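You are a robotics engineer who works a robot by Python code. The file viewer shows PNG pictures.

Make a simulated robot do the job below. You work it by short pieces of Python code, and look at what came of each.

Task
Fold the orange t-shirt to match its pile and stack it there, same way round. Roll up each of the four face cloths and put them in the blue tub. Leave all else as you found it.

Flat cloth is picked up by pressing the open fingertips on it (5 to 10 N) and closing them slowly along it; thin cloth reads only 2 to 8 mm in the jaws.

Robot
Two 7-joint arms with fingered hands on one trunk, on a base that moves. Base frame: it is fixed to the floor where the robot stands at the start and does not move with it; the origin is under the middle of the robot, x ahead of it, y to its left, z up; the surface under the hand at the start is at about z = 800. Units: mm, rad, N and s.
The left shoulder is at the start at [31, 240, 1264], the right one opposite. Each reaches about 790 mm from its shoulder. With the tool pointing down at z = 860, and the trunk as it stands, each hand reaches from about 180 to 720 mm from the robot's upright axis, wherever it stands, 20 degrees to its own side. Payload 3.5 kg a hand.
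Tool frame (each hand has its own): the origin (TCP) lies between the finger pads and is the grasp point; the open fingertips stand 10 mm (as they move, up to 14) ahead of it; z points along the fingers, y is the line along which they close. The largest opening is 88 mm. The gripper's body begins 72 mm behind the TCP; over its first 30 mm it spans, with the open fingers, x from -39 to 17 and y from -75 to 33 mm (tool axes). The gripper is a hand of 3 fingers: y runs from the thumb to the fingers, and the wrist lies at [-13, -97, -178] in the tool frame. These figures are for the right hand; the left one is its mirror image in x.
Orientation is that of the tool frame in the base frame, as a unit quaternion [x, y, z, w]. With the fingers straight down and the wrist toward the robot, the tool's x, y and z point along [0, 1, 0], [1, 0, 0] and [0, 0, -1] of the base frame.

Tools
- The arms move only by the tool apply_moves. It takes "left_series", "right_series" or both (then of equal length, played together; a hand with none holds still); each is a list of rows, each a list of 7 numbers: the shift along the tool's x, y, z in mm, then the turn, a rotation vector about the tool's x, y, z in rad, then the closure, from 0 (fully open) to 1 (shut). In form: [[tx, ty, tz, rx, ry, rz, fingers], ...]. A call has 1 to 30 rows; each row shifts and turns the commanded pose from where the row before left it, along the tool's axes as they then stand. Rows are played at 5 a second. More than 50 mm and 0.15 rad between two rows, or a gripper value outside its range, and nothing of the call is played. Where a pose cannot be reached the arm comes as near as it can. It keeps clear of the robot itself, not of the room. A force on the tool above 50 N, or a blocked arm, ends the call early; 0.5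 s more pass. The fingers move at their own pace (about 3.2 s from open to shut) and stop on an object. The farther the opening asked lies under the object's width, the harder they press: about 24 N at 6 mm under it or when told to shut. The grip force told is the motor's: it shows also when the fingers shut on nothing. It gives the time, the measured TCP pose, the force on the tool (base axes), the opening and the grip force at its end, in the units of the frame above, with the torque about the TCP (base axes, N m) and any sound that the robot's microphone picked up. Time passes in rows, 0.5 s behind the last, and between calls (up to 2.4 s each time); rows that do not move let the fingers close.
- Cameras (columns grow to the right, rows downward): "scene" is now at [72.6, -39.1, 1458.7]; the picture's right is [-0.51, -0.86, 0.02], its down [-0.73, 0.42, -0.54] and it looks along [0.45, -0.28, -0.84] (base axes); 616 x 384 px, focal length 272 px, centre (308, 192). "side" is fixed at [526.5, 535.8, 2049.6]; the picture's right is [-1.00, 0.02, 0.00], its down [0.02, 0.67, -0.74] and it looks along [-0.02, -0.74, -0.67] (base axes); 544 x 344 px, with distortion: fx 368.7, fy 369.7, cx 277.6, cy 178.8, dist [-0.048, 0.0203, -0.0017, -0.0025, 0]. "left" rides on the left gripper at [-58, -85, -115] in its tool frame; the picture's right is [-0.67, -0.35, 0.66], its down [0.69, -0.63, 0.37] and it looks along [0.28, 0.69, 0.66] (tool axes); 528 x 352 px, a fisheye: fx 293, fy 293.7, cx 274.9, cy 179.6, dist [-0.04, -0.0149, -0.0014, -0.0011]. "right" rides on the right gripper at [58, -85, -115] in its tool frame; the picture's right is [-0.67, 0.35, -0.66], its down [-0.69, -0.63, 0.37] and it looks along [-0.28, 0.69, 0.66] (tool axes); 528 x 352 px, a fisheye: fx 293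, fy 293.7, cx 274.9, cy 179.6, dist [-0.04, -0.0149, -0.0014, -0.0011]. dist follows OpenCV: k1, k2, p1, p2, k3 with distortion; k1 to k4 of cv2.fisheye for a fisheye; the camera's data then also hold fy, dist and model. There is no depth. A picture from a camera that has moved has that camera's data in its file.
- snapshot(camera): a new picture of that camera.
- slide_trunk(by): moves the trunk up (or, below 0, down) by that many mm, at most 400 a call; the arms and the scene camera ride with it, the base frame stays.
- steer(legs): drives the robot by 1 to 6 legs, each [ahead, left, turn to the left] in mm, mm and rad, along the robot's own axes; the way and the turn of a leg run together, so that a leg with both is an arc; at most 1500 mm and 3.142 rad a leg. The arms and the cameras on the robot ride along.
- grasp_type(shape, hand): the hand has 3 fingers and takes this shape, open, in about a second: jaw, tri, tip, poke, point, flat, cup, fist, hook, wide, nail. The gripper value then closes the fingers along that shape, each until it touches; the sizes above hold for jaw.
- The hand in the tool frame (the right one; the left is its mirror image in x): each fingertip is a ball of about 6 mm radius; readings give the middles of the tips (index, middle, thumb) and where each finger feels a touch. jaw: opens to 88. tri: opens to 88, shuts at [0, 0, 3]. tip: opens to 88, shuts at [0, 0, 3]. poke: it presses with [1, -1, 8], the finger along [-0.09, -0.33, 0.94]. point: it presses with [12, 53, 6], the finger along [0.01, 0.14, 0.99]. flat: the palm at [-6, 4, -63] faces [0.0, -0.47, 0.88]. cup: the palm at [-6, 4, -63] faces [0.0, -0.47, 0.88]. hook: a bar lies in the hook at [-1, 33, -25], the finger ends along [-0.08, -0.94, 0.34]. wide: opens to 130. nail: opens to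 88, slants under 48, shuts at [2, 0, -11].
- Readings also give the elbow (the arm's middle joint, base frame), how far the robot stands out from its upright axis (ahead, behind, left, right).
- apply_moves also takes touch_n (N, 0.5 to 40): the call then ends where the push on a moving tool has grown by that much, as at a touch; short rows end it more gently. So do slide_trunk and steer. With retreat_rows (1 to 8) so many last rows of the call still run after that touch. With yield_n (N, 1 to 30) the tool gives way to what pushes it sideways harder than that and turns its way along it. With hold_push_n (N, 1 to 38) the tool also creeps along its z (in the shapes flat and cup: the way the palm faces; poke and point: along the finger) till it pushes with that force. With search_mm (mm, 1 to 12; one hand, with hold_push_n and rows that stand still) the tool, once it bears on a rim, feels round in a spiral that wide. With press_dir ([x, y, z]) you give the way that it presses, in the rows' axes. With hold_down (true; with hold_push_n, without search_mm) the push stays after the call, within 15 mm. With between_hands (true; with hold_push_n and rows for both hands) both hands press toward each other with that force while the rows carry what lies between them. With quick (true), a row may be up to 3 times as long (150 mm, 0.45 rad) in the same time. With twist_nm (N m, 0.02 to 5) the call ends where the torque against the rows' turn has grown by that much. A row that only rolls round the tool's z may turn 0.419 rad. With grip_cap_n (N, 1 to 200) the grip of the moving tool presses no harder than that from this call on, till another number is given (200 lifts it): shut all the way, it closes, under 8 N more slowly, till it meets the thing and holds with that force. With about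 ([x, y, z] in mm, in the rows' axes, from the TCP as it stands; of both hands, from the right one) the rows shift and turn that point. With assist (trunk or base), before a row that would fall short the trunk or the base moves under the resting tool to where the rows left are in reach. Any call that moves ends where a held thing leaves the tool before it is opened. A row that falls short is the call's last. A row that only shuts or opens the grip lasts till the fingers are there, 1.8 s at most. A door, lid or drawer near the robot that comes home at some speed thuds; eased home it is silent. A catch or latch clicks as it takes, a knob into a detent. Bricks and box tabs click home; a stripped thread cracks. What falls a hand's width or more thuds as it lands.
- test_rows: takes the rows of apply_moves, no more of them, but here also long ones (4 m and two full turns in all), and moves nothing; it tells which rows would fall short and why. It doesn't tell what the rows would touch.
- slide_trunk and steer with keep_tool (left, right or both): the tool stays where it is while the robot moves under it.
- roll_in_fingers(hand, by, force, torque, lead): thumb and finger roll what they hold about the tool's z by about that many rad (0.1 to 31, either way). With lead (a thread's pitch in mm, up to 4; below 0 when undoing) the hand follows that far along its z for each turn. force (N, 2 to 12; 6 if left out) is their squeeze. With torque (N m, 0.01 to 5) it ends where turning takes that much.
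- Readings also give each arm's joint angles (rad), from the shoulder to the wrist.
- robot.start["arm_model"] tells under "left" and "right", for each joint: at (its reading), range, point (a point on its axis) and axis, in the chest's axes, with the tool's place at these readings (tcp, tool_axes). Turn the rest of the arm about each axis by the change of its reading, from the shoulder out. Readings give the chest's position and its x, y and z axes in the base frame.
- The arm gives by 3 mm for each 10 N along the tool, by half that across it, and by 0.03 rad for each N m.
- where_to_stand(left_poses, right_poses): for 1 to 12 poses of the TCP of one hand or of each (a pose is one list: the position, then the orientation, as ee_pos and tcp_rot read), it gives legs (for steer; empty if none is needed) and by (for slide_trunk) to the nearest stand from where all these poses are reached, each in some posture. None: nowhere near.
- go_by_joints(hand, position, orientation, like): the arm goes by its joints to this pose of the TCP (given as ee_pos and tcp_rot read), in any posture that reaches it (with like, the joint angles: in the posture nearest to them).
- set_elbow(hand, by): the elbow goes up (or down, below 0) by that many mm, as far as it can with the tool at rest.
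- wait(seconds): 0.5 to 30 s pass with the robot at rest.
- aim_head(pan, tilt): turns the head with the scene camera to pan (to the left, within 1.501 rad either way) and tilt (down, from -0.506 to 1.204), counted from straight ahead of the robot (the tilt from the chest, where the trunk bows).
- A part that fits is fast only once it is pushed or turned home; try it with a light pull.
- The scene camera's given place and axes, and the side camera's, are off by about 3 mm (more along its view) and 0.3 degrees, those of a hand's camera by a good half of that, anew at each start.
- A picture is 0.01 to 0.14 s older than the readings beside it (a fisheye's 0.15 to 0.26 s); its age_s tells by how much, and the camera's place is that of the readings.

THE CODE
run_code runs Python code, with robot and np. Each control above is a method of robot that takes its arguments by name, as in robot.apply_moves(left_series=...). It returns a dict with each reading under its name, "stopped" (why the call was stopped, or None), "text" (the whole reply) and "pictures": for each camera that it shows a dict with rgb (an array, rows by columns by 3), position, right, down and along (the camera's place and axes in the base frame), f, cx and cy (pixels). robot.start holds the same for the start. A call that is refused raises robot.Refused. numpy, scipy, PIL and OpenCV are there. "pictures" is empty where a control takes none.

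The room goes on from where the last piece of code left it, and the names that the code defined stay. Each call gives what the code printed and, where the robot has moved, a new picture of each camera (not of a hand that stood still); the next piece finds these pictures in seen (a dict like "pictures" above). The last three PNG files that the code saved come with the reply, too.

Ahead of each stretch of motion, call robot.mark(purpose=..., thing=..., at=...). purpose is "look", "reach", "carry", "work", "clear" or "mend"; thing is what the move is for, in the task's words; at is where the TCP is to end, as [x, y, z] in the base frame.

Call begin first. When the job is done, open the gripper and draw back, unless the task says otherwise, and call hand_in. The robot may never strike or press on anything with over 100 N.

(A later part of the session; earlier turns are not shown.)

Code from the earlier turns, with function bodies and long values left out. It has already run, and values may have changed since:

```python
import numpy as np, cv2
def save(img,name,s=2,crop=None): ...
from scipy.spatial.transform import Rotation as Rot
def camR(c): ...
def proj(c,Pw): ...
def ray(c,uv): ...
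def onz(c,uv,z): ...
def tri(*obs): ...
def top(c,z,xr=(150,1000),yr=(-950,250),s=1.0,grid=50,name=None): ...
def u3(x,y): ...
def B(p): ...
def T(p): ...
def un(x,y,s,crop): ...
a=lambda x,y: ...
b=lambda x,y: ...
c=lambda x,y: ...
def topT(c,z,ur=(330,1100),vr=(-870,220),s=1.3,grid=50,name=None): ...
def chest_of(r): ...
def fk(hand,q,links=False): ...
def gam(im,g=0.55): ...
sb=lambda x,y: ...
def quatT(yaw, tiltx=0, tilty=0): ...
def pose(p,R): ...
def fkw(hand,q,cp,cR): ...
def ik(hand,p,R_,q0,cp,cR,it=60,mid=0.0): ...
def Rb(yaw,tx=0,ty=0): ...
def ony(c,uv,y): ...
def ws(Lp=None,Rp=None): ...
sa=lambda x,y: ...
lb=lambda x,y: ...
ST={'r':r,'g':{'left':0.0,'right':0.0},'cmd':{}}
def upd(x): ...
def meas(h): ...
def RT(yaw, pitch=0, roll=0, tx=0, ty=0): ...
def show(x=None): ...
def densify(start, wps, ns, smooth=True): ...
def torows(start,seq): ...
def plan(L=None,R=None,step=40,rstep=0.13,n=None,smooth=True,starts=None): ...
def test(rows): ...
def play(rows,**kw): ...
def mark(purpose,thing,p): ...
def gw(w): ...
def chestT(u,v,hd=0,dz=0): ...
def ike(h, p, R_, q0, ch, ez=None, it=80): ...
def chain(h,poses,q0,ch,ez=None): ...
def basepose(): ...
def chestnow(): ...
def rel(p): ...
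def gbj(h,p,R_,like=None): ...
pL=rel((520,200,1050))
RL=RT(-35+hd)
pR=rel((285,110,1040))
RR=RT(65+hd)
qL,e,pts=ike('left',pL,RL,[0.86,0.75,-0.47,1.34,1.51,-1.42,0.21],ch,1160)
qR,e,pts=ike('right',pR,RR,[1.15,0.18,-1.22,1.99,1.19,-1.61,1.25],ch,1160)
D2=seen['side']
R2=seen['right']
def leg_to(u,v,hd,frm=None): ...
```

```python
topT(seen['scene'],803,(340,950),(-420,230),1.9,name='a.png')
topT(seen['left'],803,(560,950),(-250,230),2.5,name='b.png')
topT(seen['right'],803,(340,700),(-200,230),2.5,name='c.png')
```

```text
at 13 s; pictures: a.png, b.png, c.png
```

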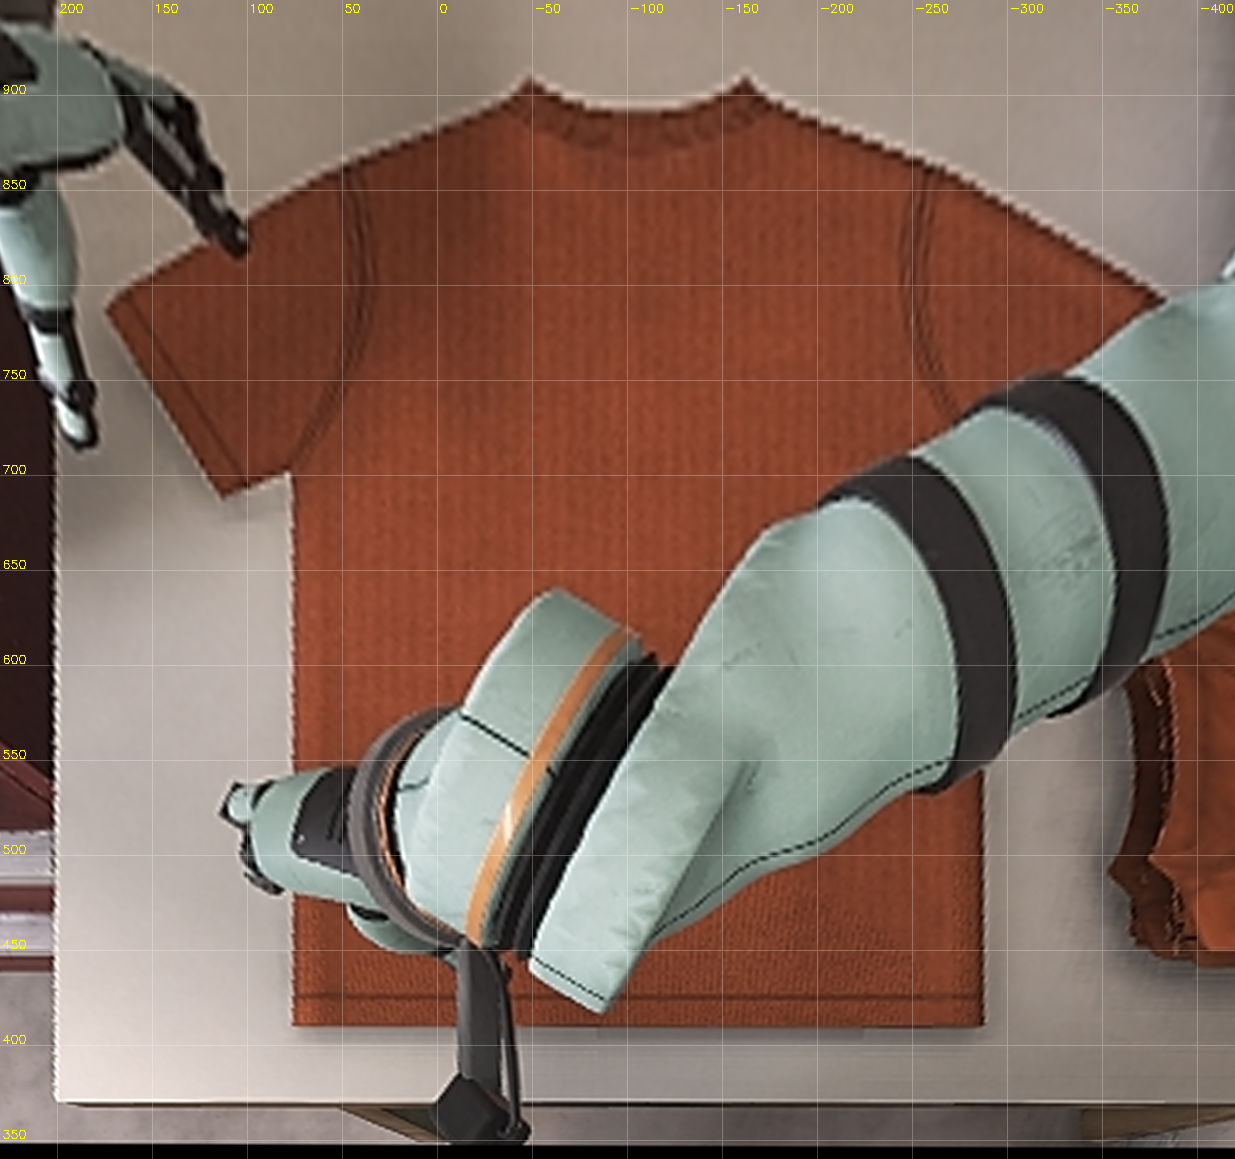

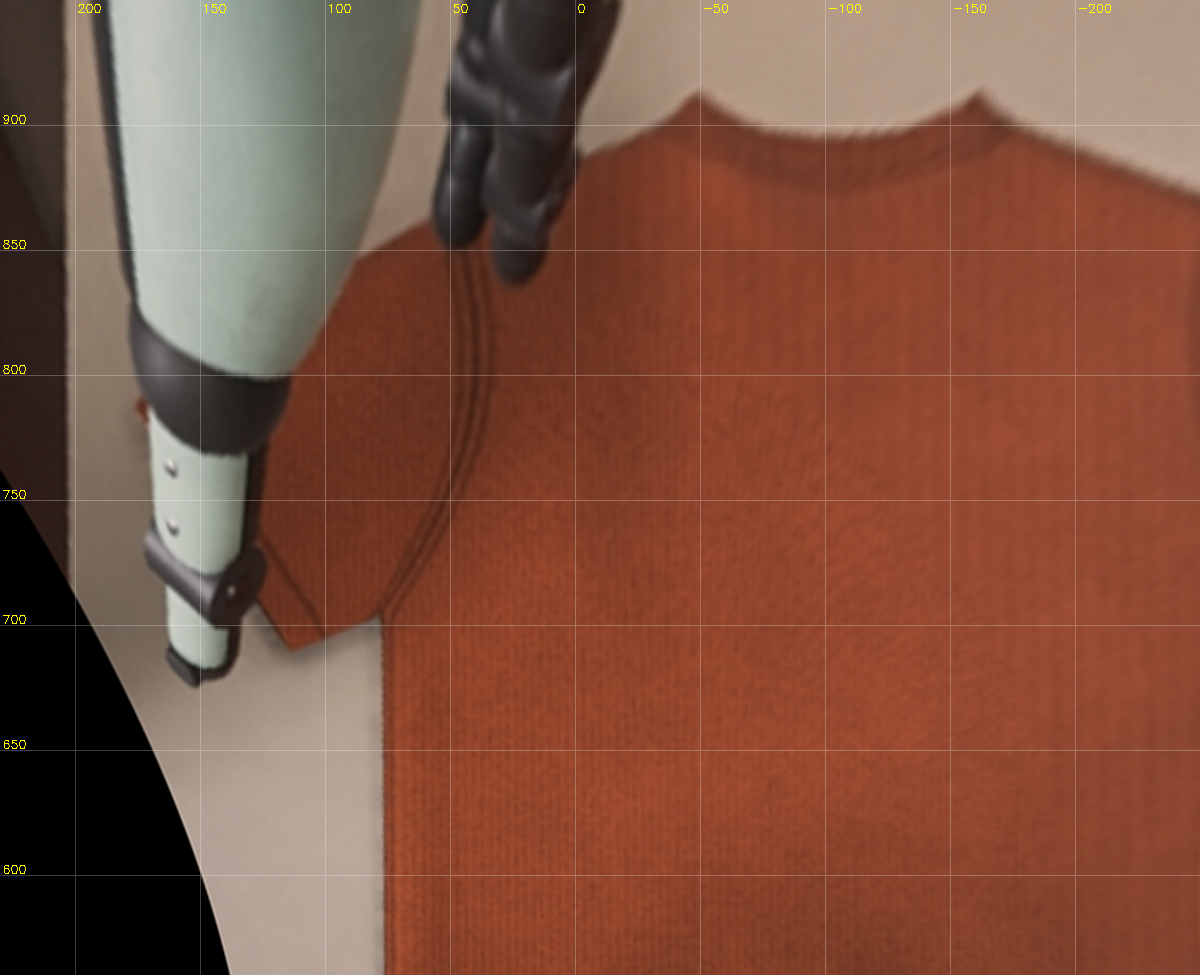

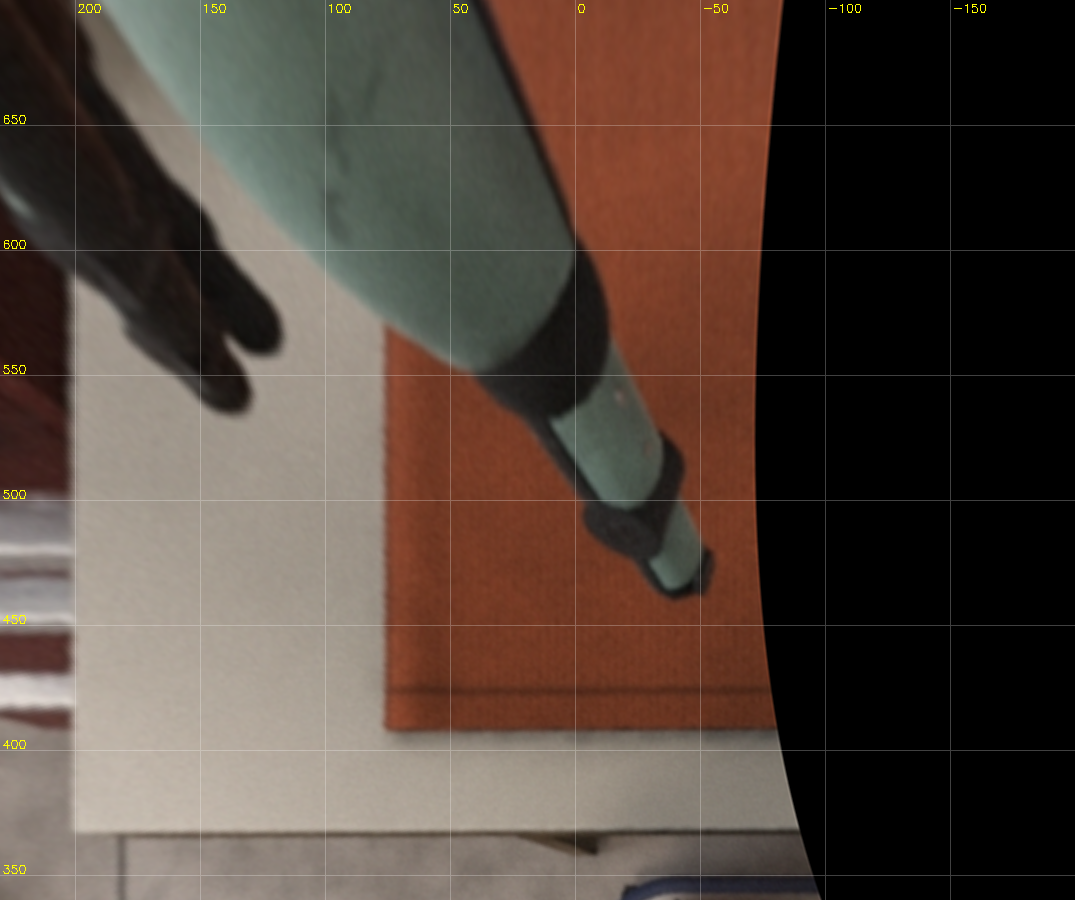

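```python
def ydir(yaw): return np.array([np.cos(np.radians(yaw)),np.sin(np.radians(yaw)),0])
g0=gw(34)
pL=np.array([768,135,824.]); RL=RT(-47); pR=np.array([428,50,824.]); RR=RT(78)
rows,seq=plan(L=[(pL+[-8,-3,45],RL,g0),(pL,RL,g0)],R=[(pR+[0,-3,45],RR,g0),(pR,RR,g0)],n=[7,4])
if test(rows):
    mark("reach","orange t-shirt",pL)
    play(rows); show(); print(ST['r']['left_fingertips'],ST['r']['right_fingertips'])
```

```text
11 rows; ['every row is in reach']
t 16.2 stopped: None
left p [768.2 133.5 824.5] y [ 0.68 -0.73  0.  ] z [ 0. -0. -1.] F [-0.6 -0.5 -0.4] w 32.8 f 0.1 elb [ 437.  307. 1024.] q [0.979, 0.864, -0.738, 1.232, 1.735, -1.121, -0.183]
right p [428.7  49.8 824.4] y [ 0.21  0.98 -0.  ] z [ 0. -0. -1.] F [-1.2  0.1  0.4] w 33.3 f 0.1 elb [ 497. -324. 1023.] q [1.325, 0.255, -1.457, 1.941, 1.056, -1.208, 1.037]
base [ 147. -107.] -0.5 chest [ 166. -105. 1138.] [0.9324, -0.327, -0.1542] [-216.0, 239.0] [670.0, 260.0, 490.0, 300.0]
  > left joints allow a turn about the tool's z of: [0.698, -2.618]
  > right joints allow a turn about the tool's z of: [1.396, -2.094]
[[-4.9, 23.2, 2.7], [8.7, 23.4, 3.0], [-0.7, -22.5, 3.3]] [[4.6, 23.4, 3.1], [-8.3, 23.4, 2.7], [-0.2, -22.4, 3.1]]
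at 16 s; pictures: scene, right, left, side
```

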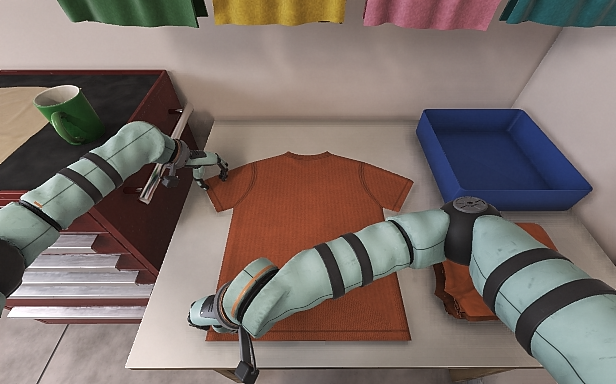

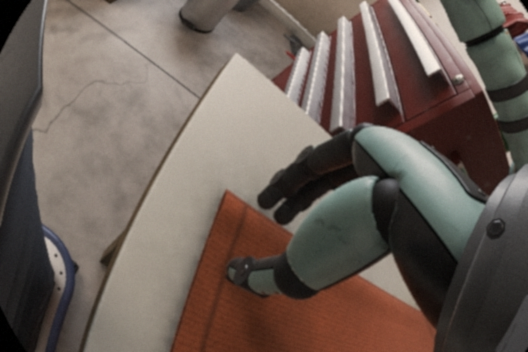

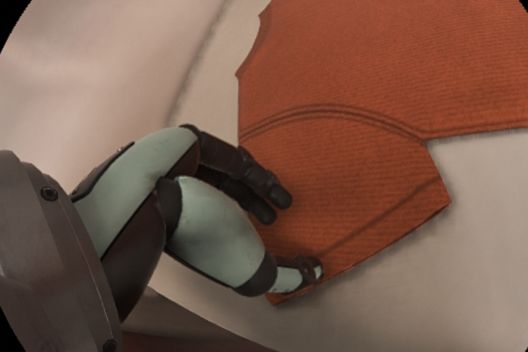

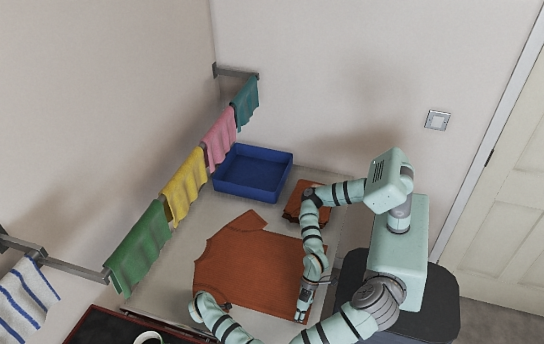

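```python
def still(h,n,g=None): return [[0,0,0,0,0,0,ST['g'][h] if g is None else g]]*n
mark("reach","orange t-shirt",(768,134,811))
upd(robot.apply_moves(left_series=still('left',7),right_series=still('right',7),hold_push_n=6)); show()
```

```text
t 18.1 stopped: None
left p [768.2 133.2 812.7] y [ 0.68 -0.73  0.  ] z [ 0. -0. -1.] F [-0.3 -1.5  1.5] w 32.8 f 0.1 elb [ 437.  304. 1018.] q [0.967, 0.845, -0.738, 1.208, 1.724, -1.101, -0.211]
right p [428.   49.7 814.8] y [ 0.21  0.98 -0.  ] z [ 0. -0. -1.] F [-1.3  0.5  0.1] w 33.3 f 0.1 elb [ 494. -324. 1017.] q [1.306, 0.251, -1.471, 1.927, 1.03, -1.194, 1.026]
base [ 147. -107.] -0.5 chest [ 166. -105. 1138.] [0.9324, -0.327, -0.1542] [-216.0, 239.0] [670.0, 260.0, 490.0, 300.0]
  > left_mean force: [-0.5, -0.39, 1.05]
  > right_mean force: [-1.39, 0.81, 0.74]
  > left joints allow a turn about the tool's z of: [0.698, -2.618]
  > right joints allow a turn about the tool's z of: [1.396, -2.094]
at 18 s; pictures: scene, right, left, side
```

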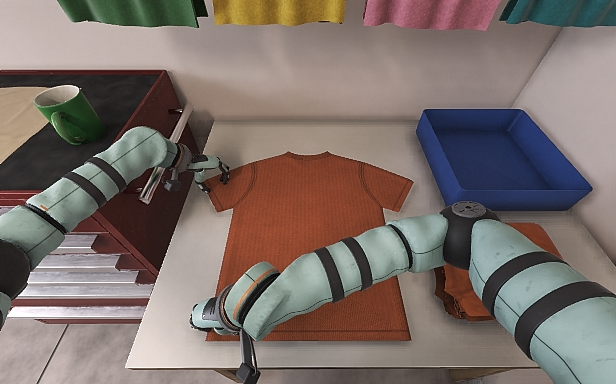

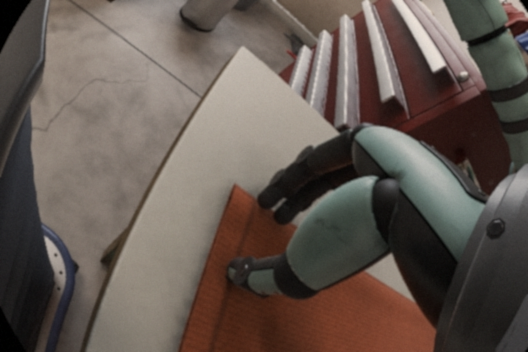

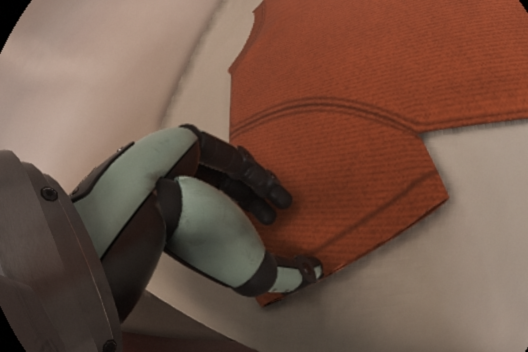

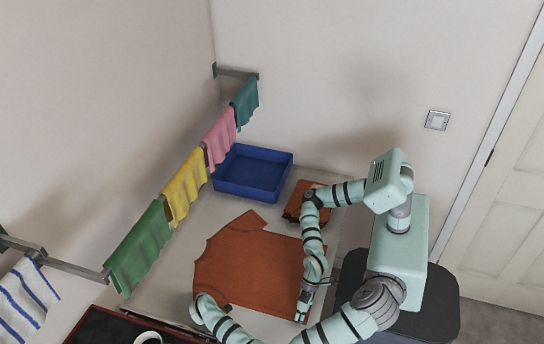

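```python
def pinch_rows(h,sy,pre=6,n=9,post=3,travel=None):
    g=ST['g'][h]; w=88*(1-g); tr=(w-5)/2 if travel is None else travel
    rows=[[0,0,0,0,0,0,g]]*pre
    for i in range(1,n+1):
        rows.append([0,sy*tr/n,0,0,0,0,float(g+(1-g)*i/n)])
    return rows+[[0,0,0,0,0,0,1.0]]*post
mark("reach","orange t-shirt",(778,123,810))
play({'left':pinch_rows('left',+1),'right':pinch_rows('right',-1)},hold_push_n=6); show()
```

```text
t 22.1 stopped: None
left p [778.2 122.  810. ] y [ 0.68 -0.73  0.01] z [ 0. -0. -1.] F [-2.5 -1.2  7.7] w 6.1 f 23.9 elb [ 446.  289. 1016.] q [0.997, 0.794, -0.744, 1.136, 1.717, -1.098, -0.234]
right p [424.8  35.5 810.4] y [0.21 0.98 0.01] z [ 0.01  0.   -1.  ] F [-1.5  1.4  6.4] w 8.4 f 23.8 elb [ 493. -338. 1012.] q [1.279, 0.29, -1.482, 1.969, 1.002, -1.19, 1.028]
base [ 147. -107.] -0.5 chest [ 164. -105. 1138.] [0.9326, -0.327, -0.1527] [-216.0, 239.0] [670.0, 260.0, 470.0, 310.0]
  > left_mean force: [-2.1, 0.58, 7.24]
  > right_mean force: [-1.13, 1.96, 6.47]
  > left joints allow a turn about the tool's z of: [0.524, -2.443]
  > right joints allow a turn about the tool's z of: [1.396, -2.269]
at 22 s; pictures: scene, right, left, side
```

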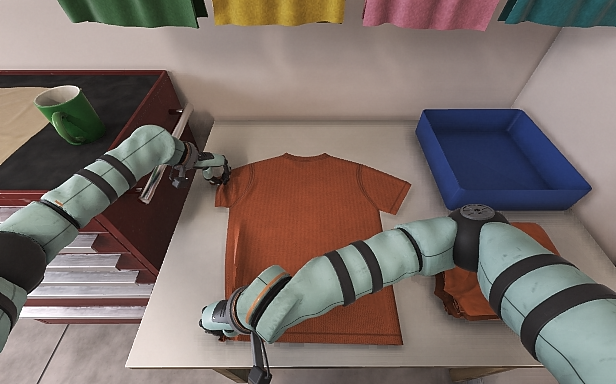

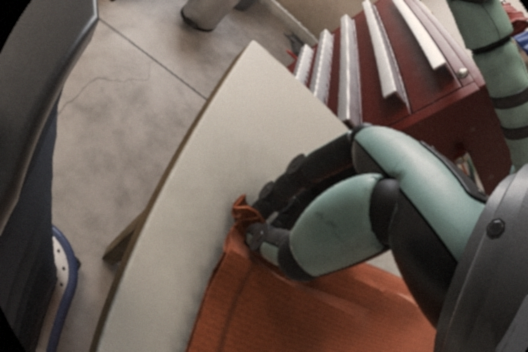

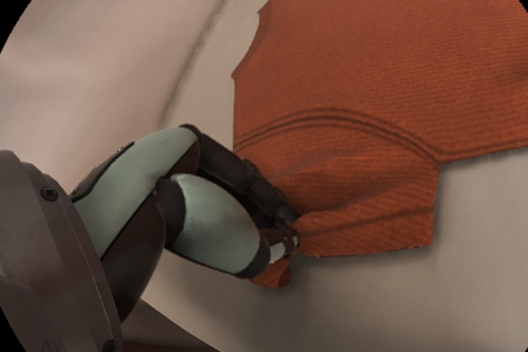

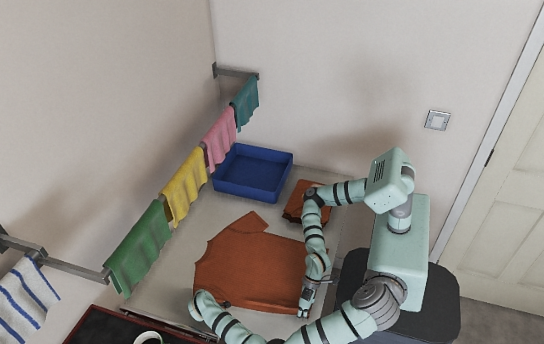

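```python
topT(seen['scene'],805,(340,950),(-420,230),1.9,name='a.png')
save(seen['left']['rgb'],'b.png',4,(200,100,480,320))
save(seen['right']['rgb'],'c.png',4,(160,140,440,352))
```

```text
at 22 s; pictures: a.png, b.png, c.png
```

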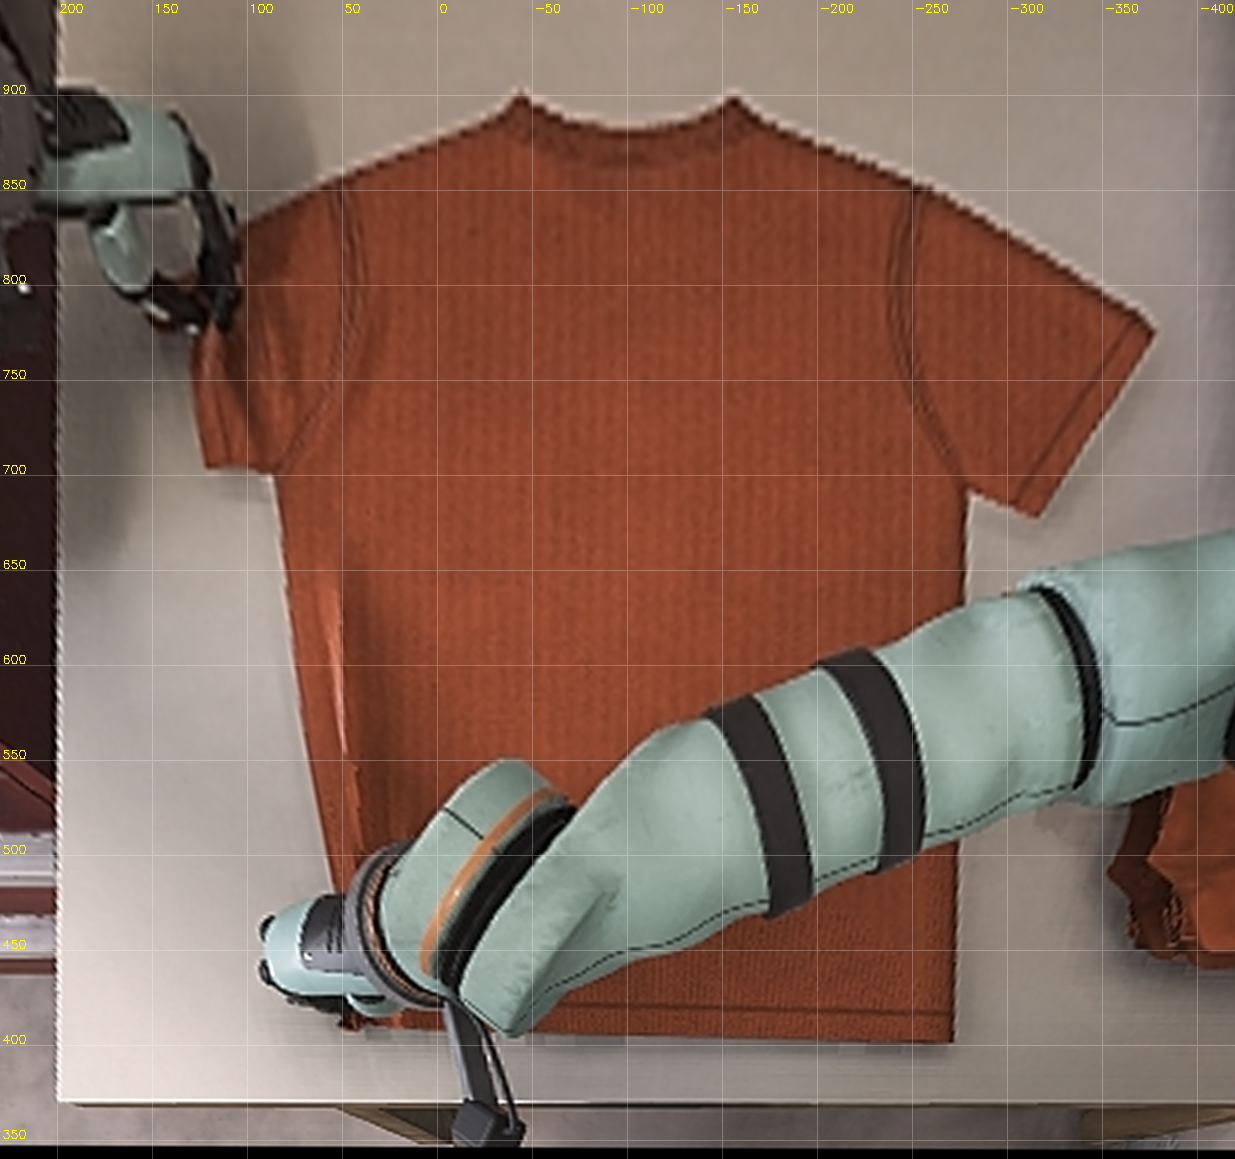

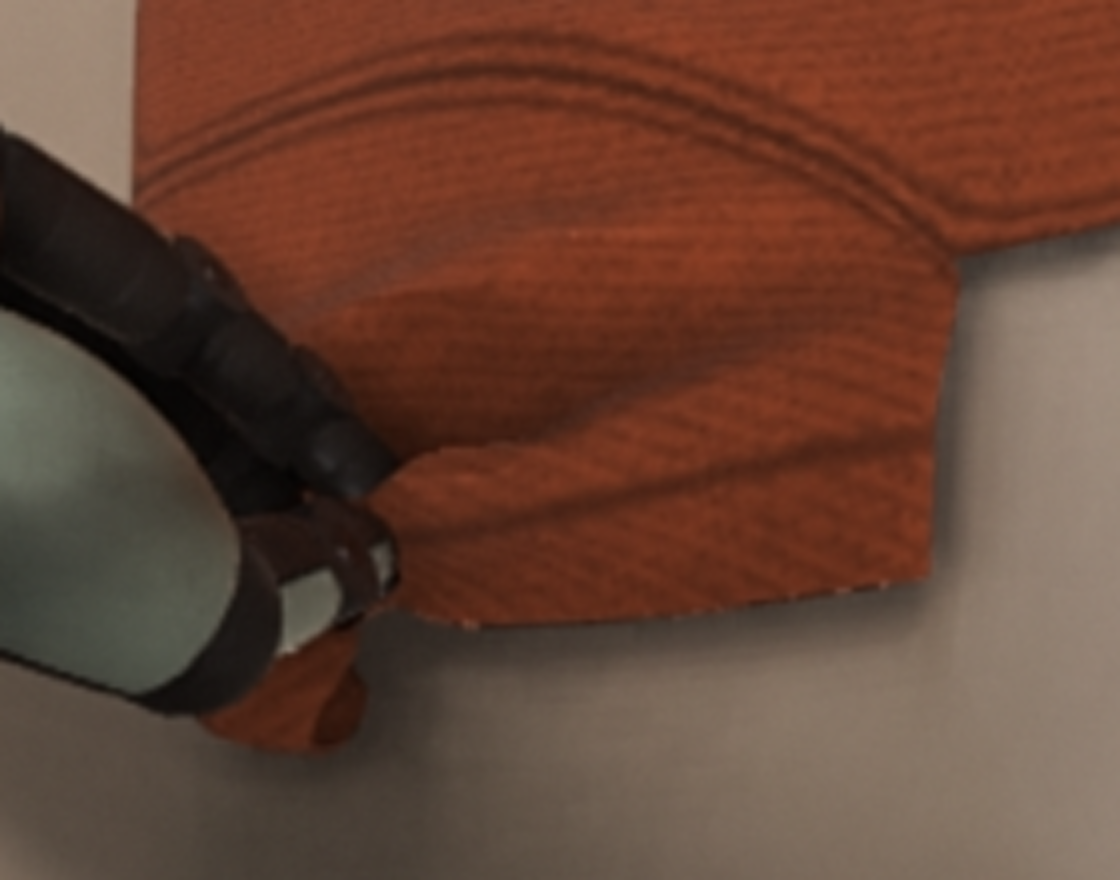

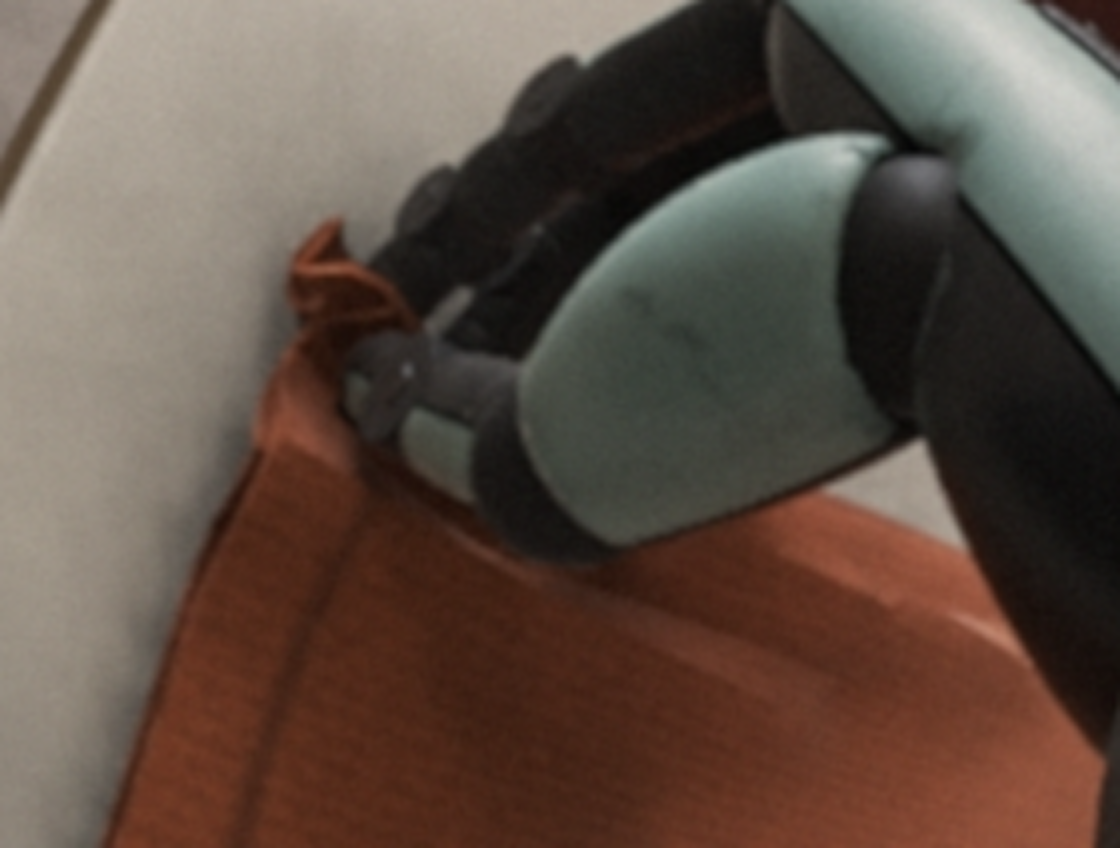

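```python
Lw=[];Rw=[]
for th in (30,60,90,120,150,172):
    t=np.radians(th); f=th/172
    Lw.append(((778-2*f,1+120*np.cos(t),812+108*np.sin(t)),RT(-47-28*f,18*f,12*f),1))
    Rw.append(((425,4+33*np.cos(t)-2*f,815+7*f+32*np.sin(t)**0.8),RT(78+7*f,0,20*f),1))
rows,seq=plan(L=Lw,R=Rw,n=[3,3,3,3,3,3])
if test(rows):
    mark("work","orange t-shirt",Lw[-1][0])
    play(rows); show()
    topT(robot.snapshot(camera='scene')['pictures']['scene'],808,(340,950),(-420,230),1.9,name='a.png')
```

```text
18 rows; ['every row is in reach']
t 26.7 stopped: None
left p [ 776.9 -118.8  823.4] y [ 0.25 -0.96 -0.13] z [ 0.3   0.2  -0.93] F [0.2 0.8 1.5] w 5.8 f 24.4 elb [ 502.  141. 1027.] q [1.271, 0.346, -0.984, 1.051, 1.351, -1.107, -0.284]
right p [425.8 -30.9 826.8] y [0.1  0.94 0.34] z [-0.01  0.34 -0.94] F [-1.8  0.6  0.5] w 7.5 f 23.3 elb [ 451. -468.  992.] q [1.04, 0.677, -1.426, 2.201, 0.754, -0.674, 0.639]
base [ 147. -107.] -0.5 chest [ 166. -107. 1138.] [0.9324, -0.3267, -0.1543] [-216.0, 239.0] [660.0, 260.0, 320.0, 420.0]
  > left joints allow a turn about the tool's z of: [0.524, -2.094]
  > right joints allow a turn about the tool's z of: [1.571, -1.396]
at 27 s; pictures: scene, right, left, side, a.png
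```

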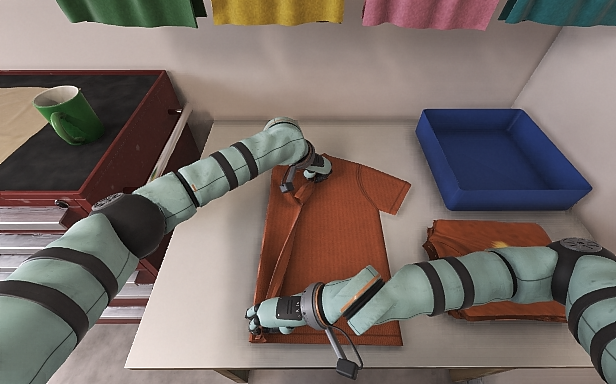

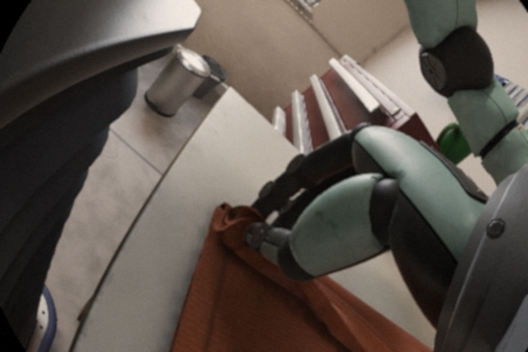

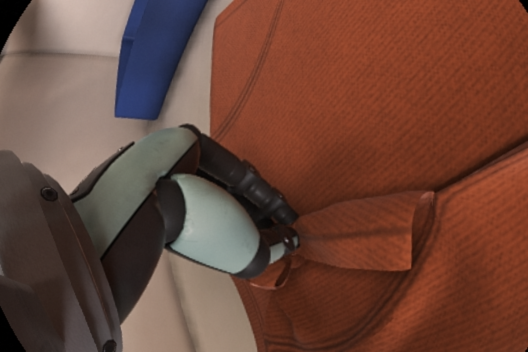

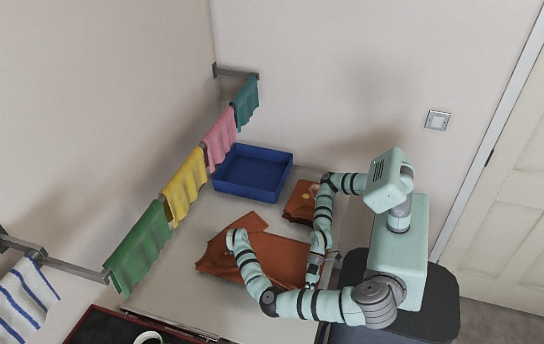

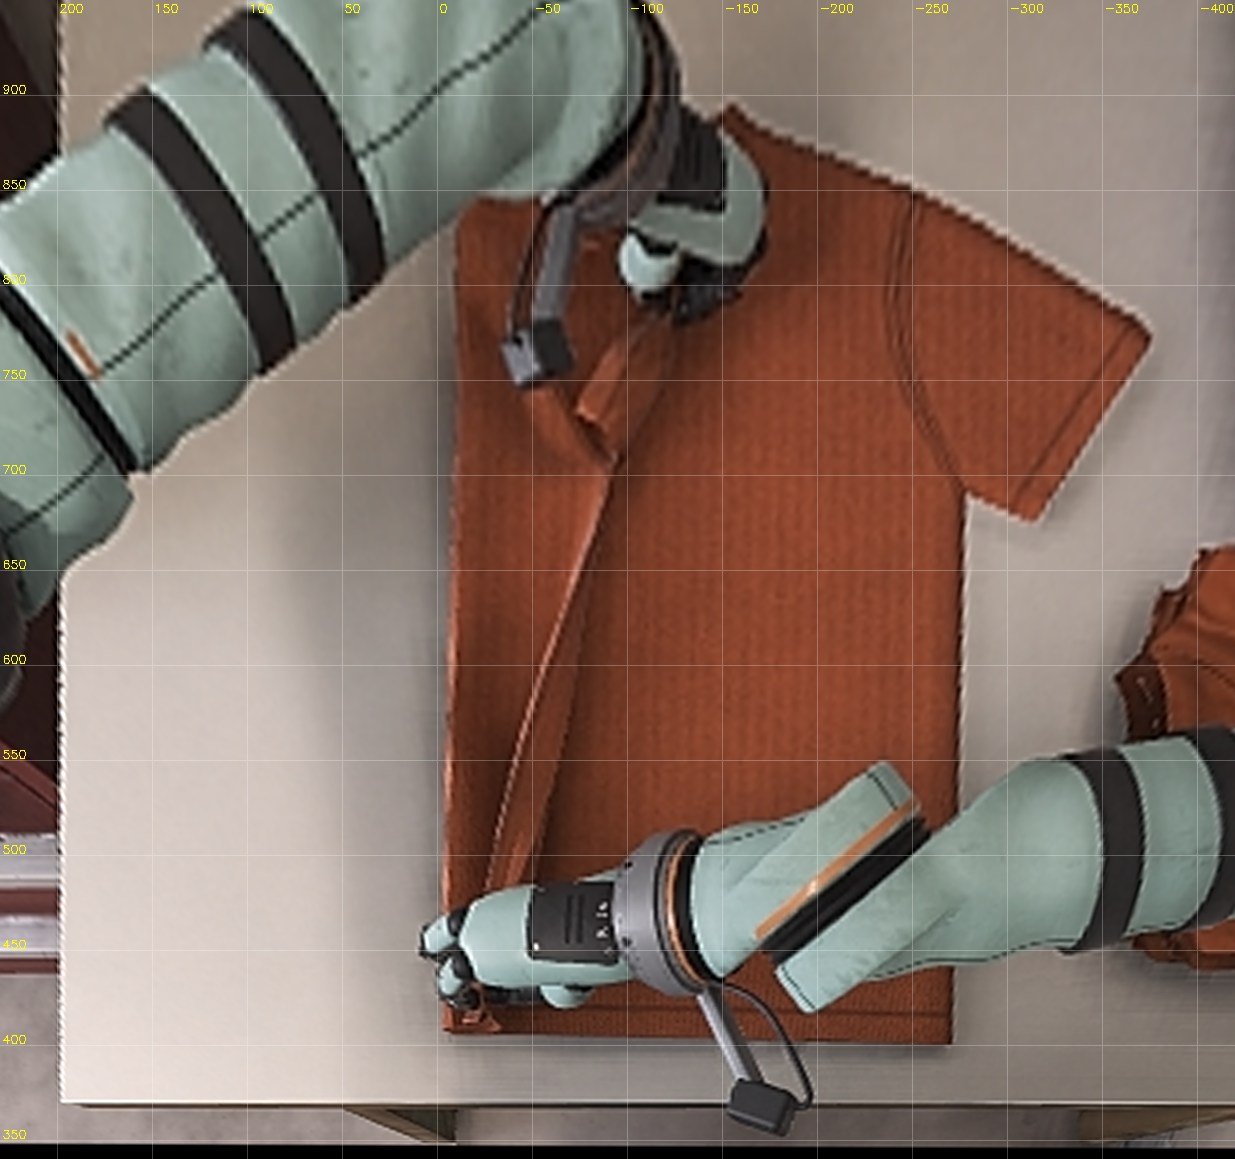

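```python
pl,Rl=meas('left'); pr,Rr=meas('right'); g1=gw(36)
Lw=[(pl+[0,14,1],None,1),(pl+[0,12,1],None,gw(14)),(pl+[0,-4,3],None,g1),(pl+[0,-30,8],None,g1),(pl+[-15,-45,70],None,g1)]
Rw=[(pr+[0,16,-1],None,1),(pr+[0,14,-1],None,gw(14)),(pr+[0,-2,1],None,g1),(pr+[0,-32,4],None,g1),(pr+[10,-110,70],RT(75),g1)]
rows,seq=plan(L=Lw,R=Rw,n=[3,2,4,3,4])
if test(rows):
    mark("clear","orange t-shirt",Lw[-1][0])
    play(rows); show()
    topT(robot.snapshot(camera='scene')['pictures']['scene'],808,(340,950),(-420,230),1.9,name='a.png')
```

```text
16 rows; ['every row is in reach']
t 31.0 stopped: None
left p [ 761.3 -162.5  893.2] y [ 0.25 -0.96 -0.13] z [ 0.31  0.2  -0.93] F [ 1.7 -0.4 -0.2] w 34.5 f 0.1 elb [ 514.  123. 1063.] q [1.4, 0.328, -0.993, 1.136, 1.407, -1.253, -0.084]
right p [ 436.6 -141.1  896.6] y [ 0.25  0.97 -0.  ] z [ 0. -0. -1.] F [-2.2  0.9 -0.5] w 35.1 f 0.0 elb [ 463. -519. 1104.] q [1.323, 0.979, -1.358, 2.52, 1.218, -1.122, 0.935]
base [ 147. -107.] -0.5 chest [ 166. -107. 1139.] [0.9325, -0.3267, -0.1541] [-216.0, 239.0] [640.0, 260.0, 310.0, 480.0]
  > left joints allow a turn about the tool's z of: [0.698, -2.094]
  > right joints allow a turn about the tool's z of: [0.0, -4.887]
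at 31 s; pictures: scene, right, left, side, a.png
```

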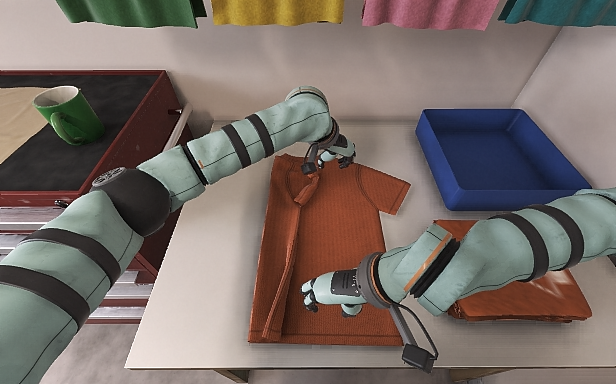

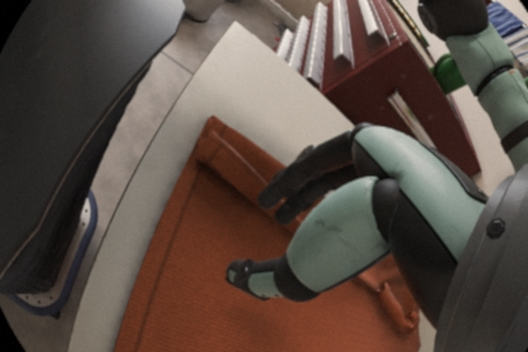

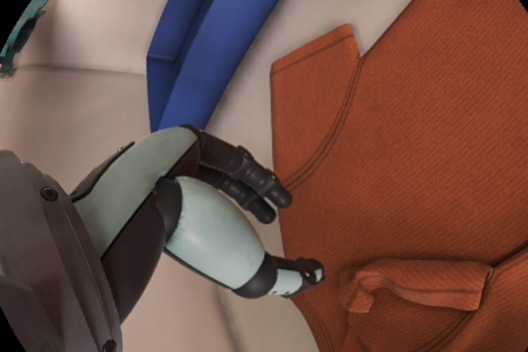

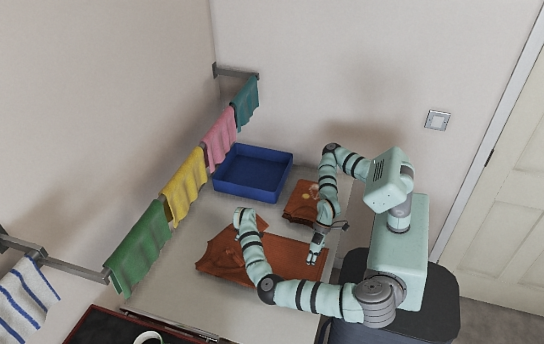

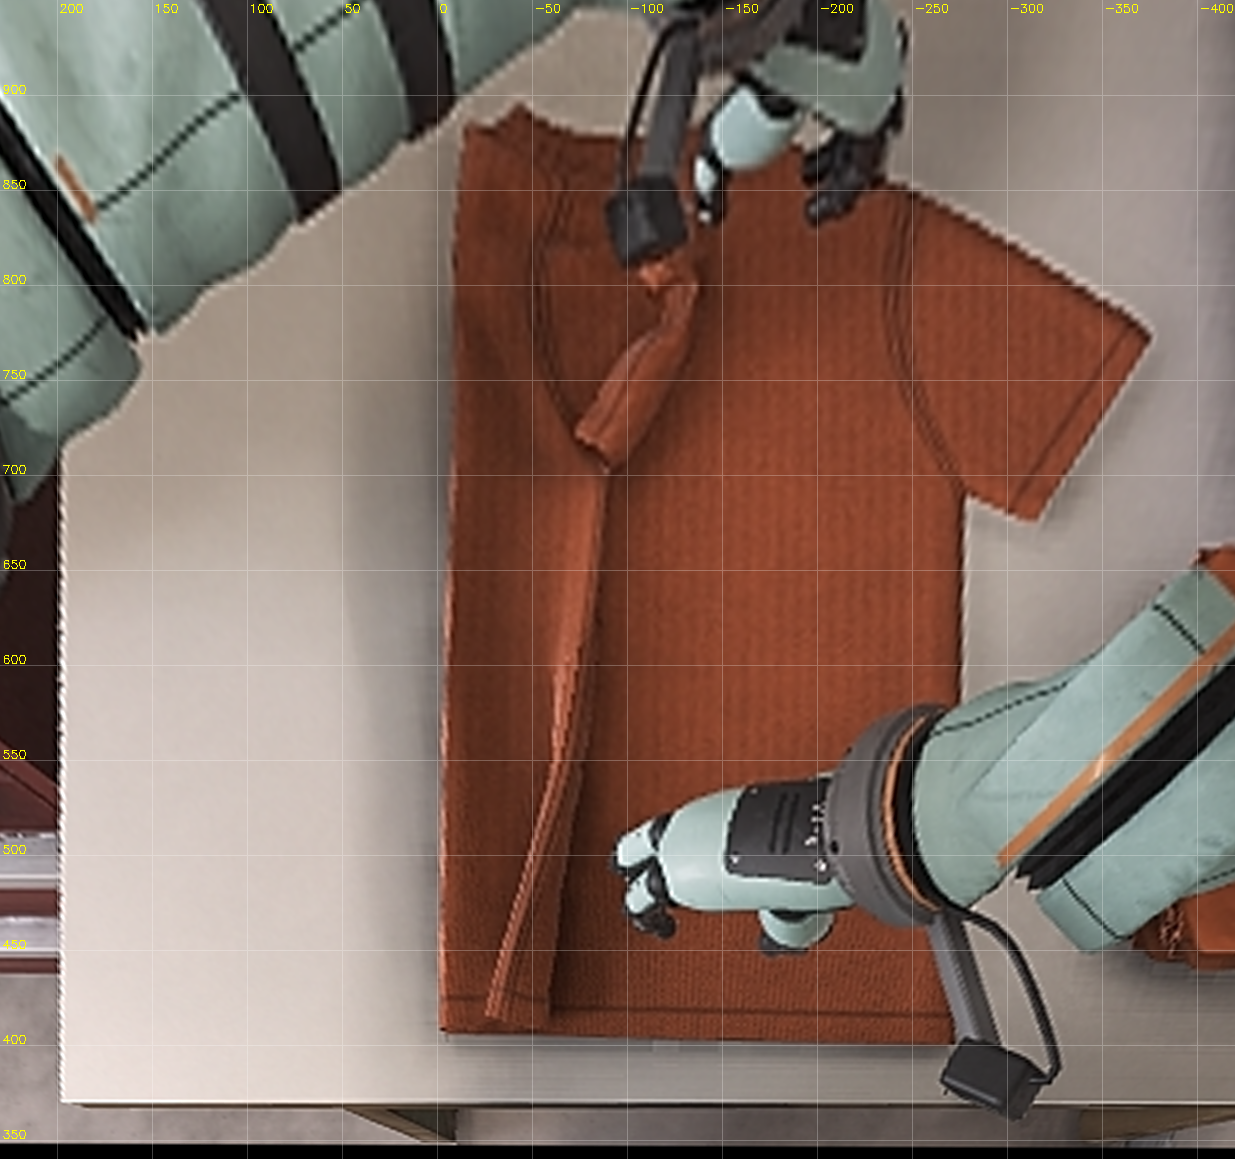

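```python
save(seen['left']['rgb'],'a.png',5,(300,210,528,352))
save(seen['right']['rgb'],'b.png',5,(150,90,330,250))
save(seen['scene']['rgb'],'c.png',6,(230,140,370,355))
```

```text
at 31 s; pictures: a.png, b.png, c.png
```

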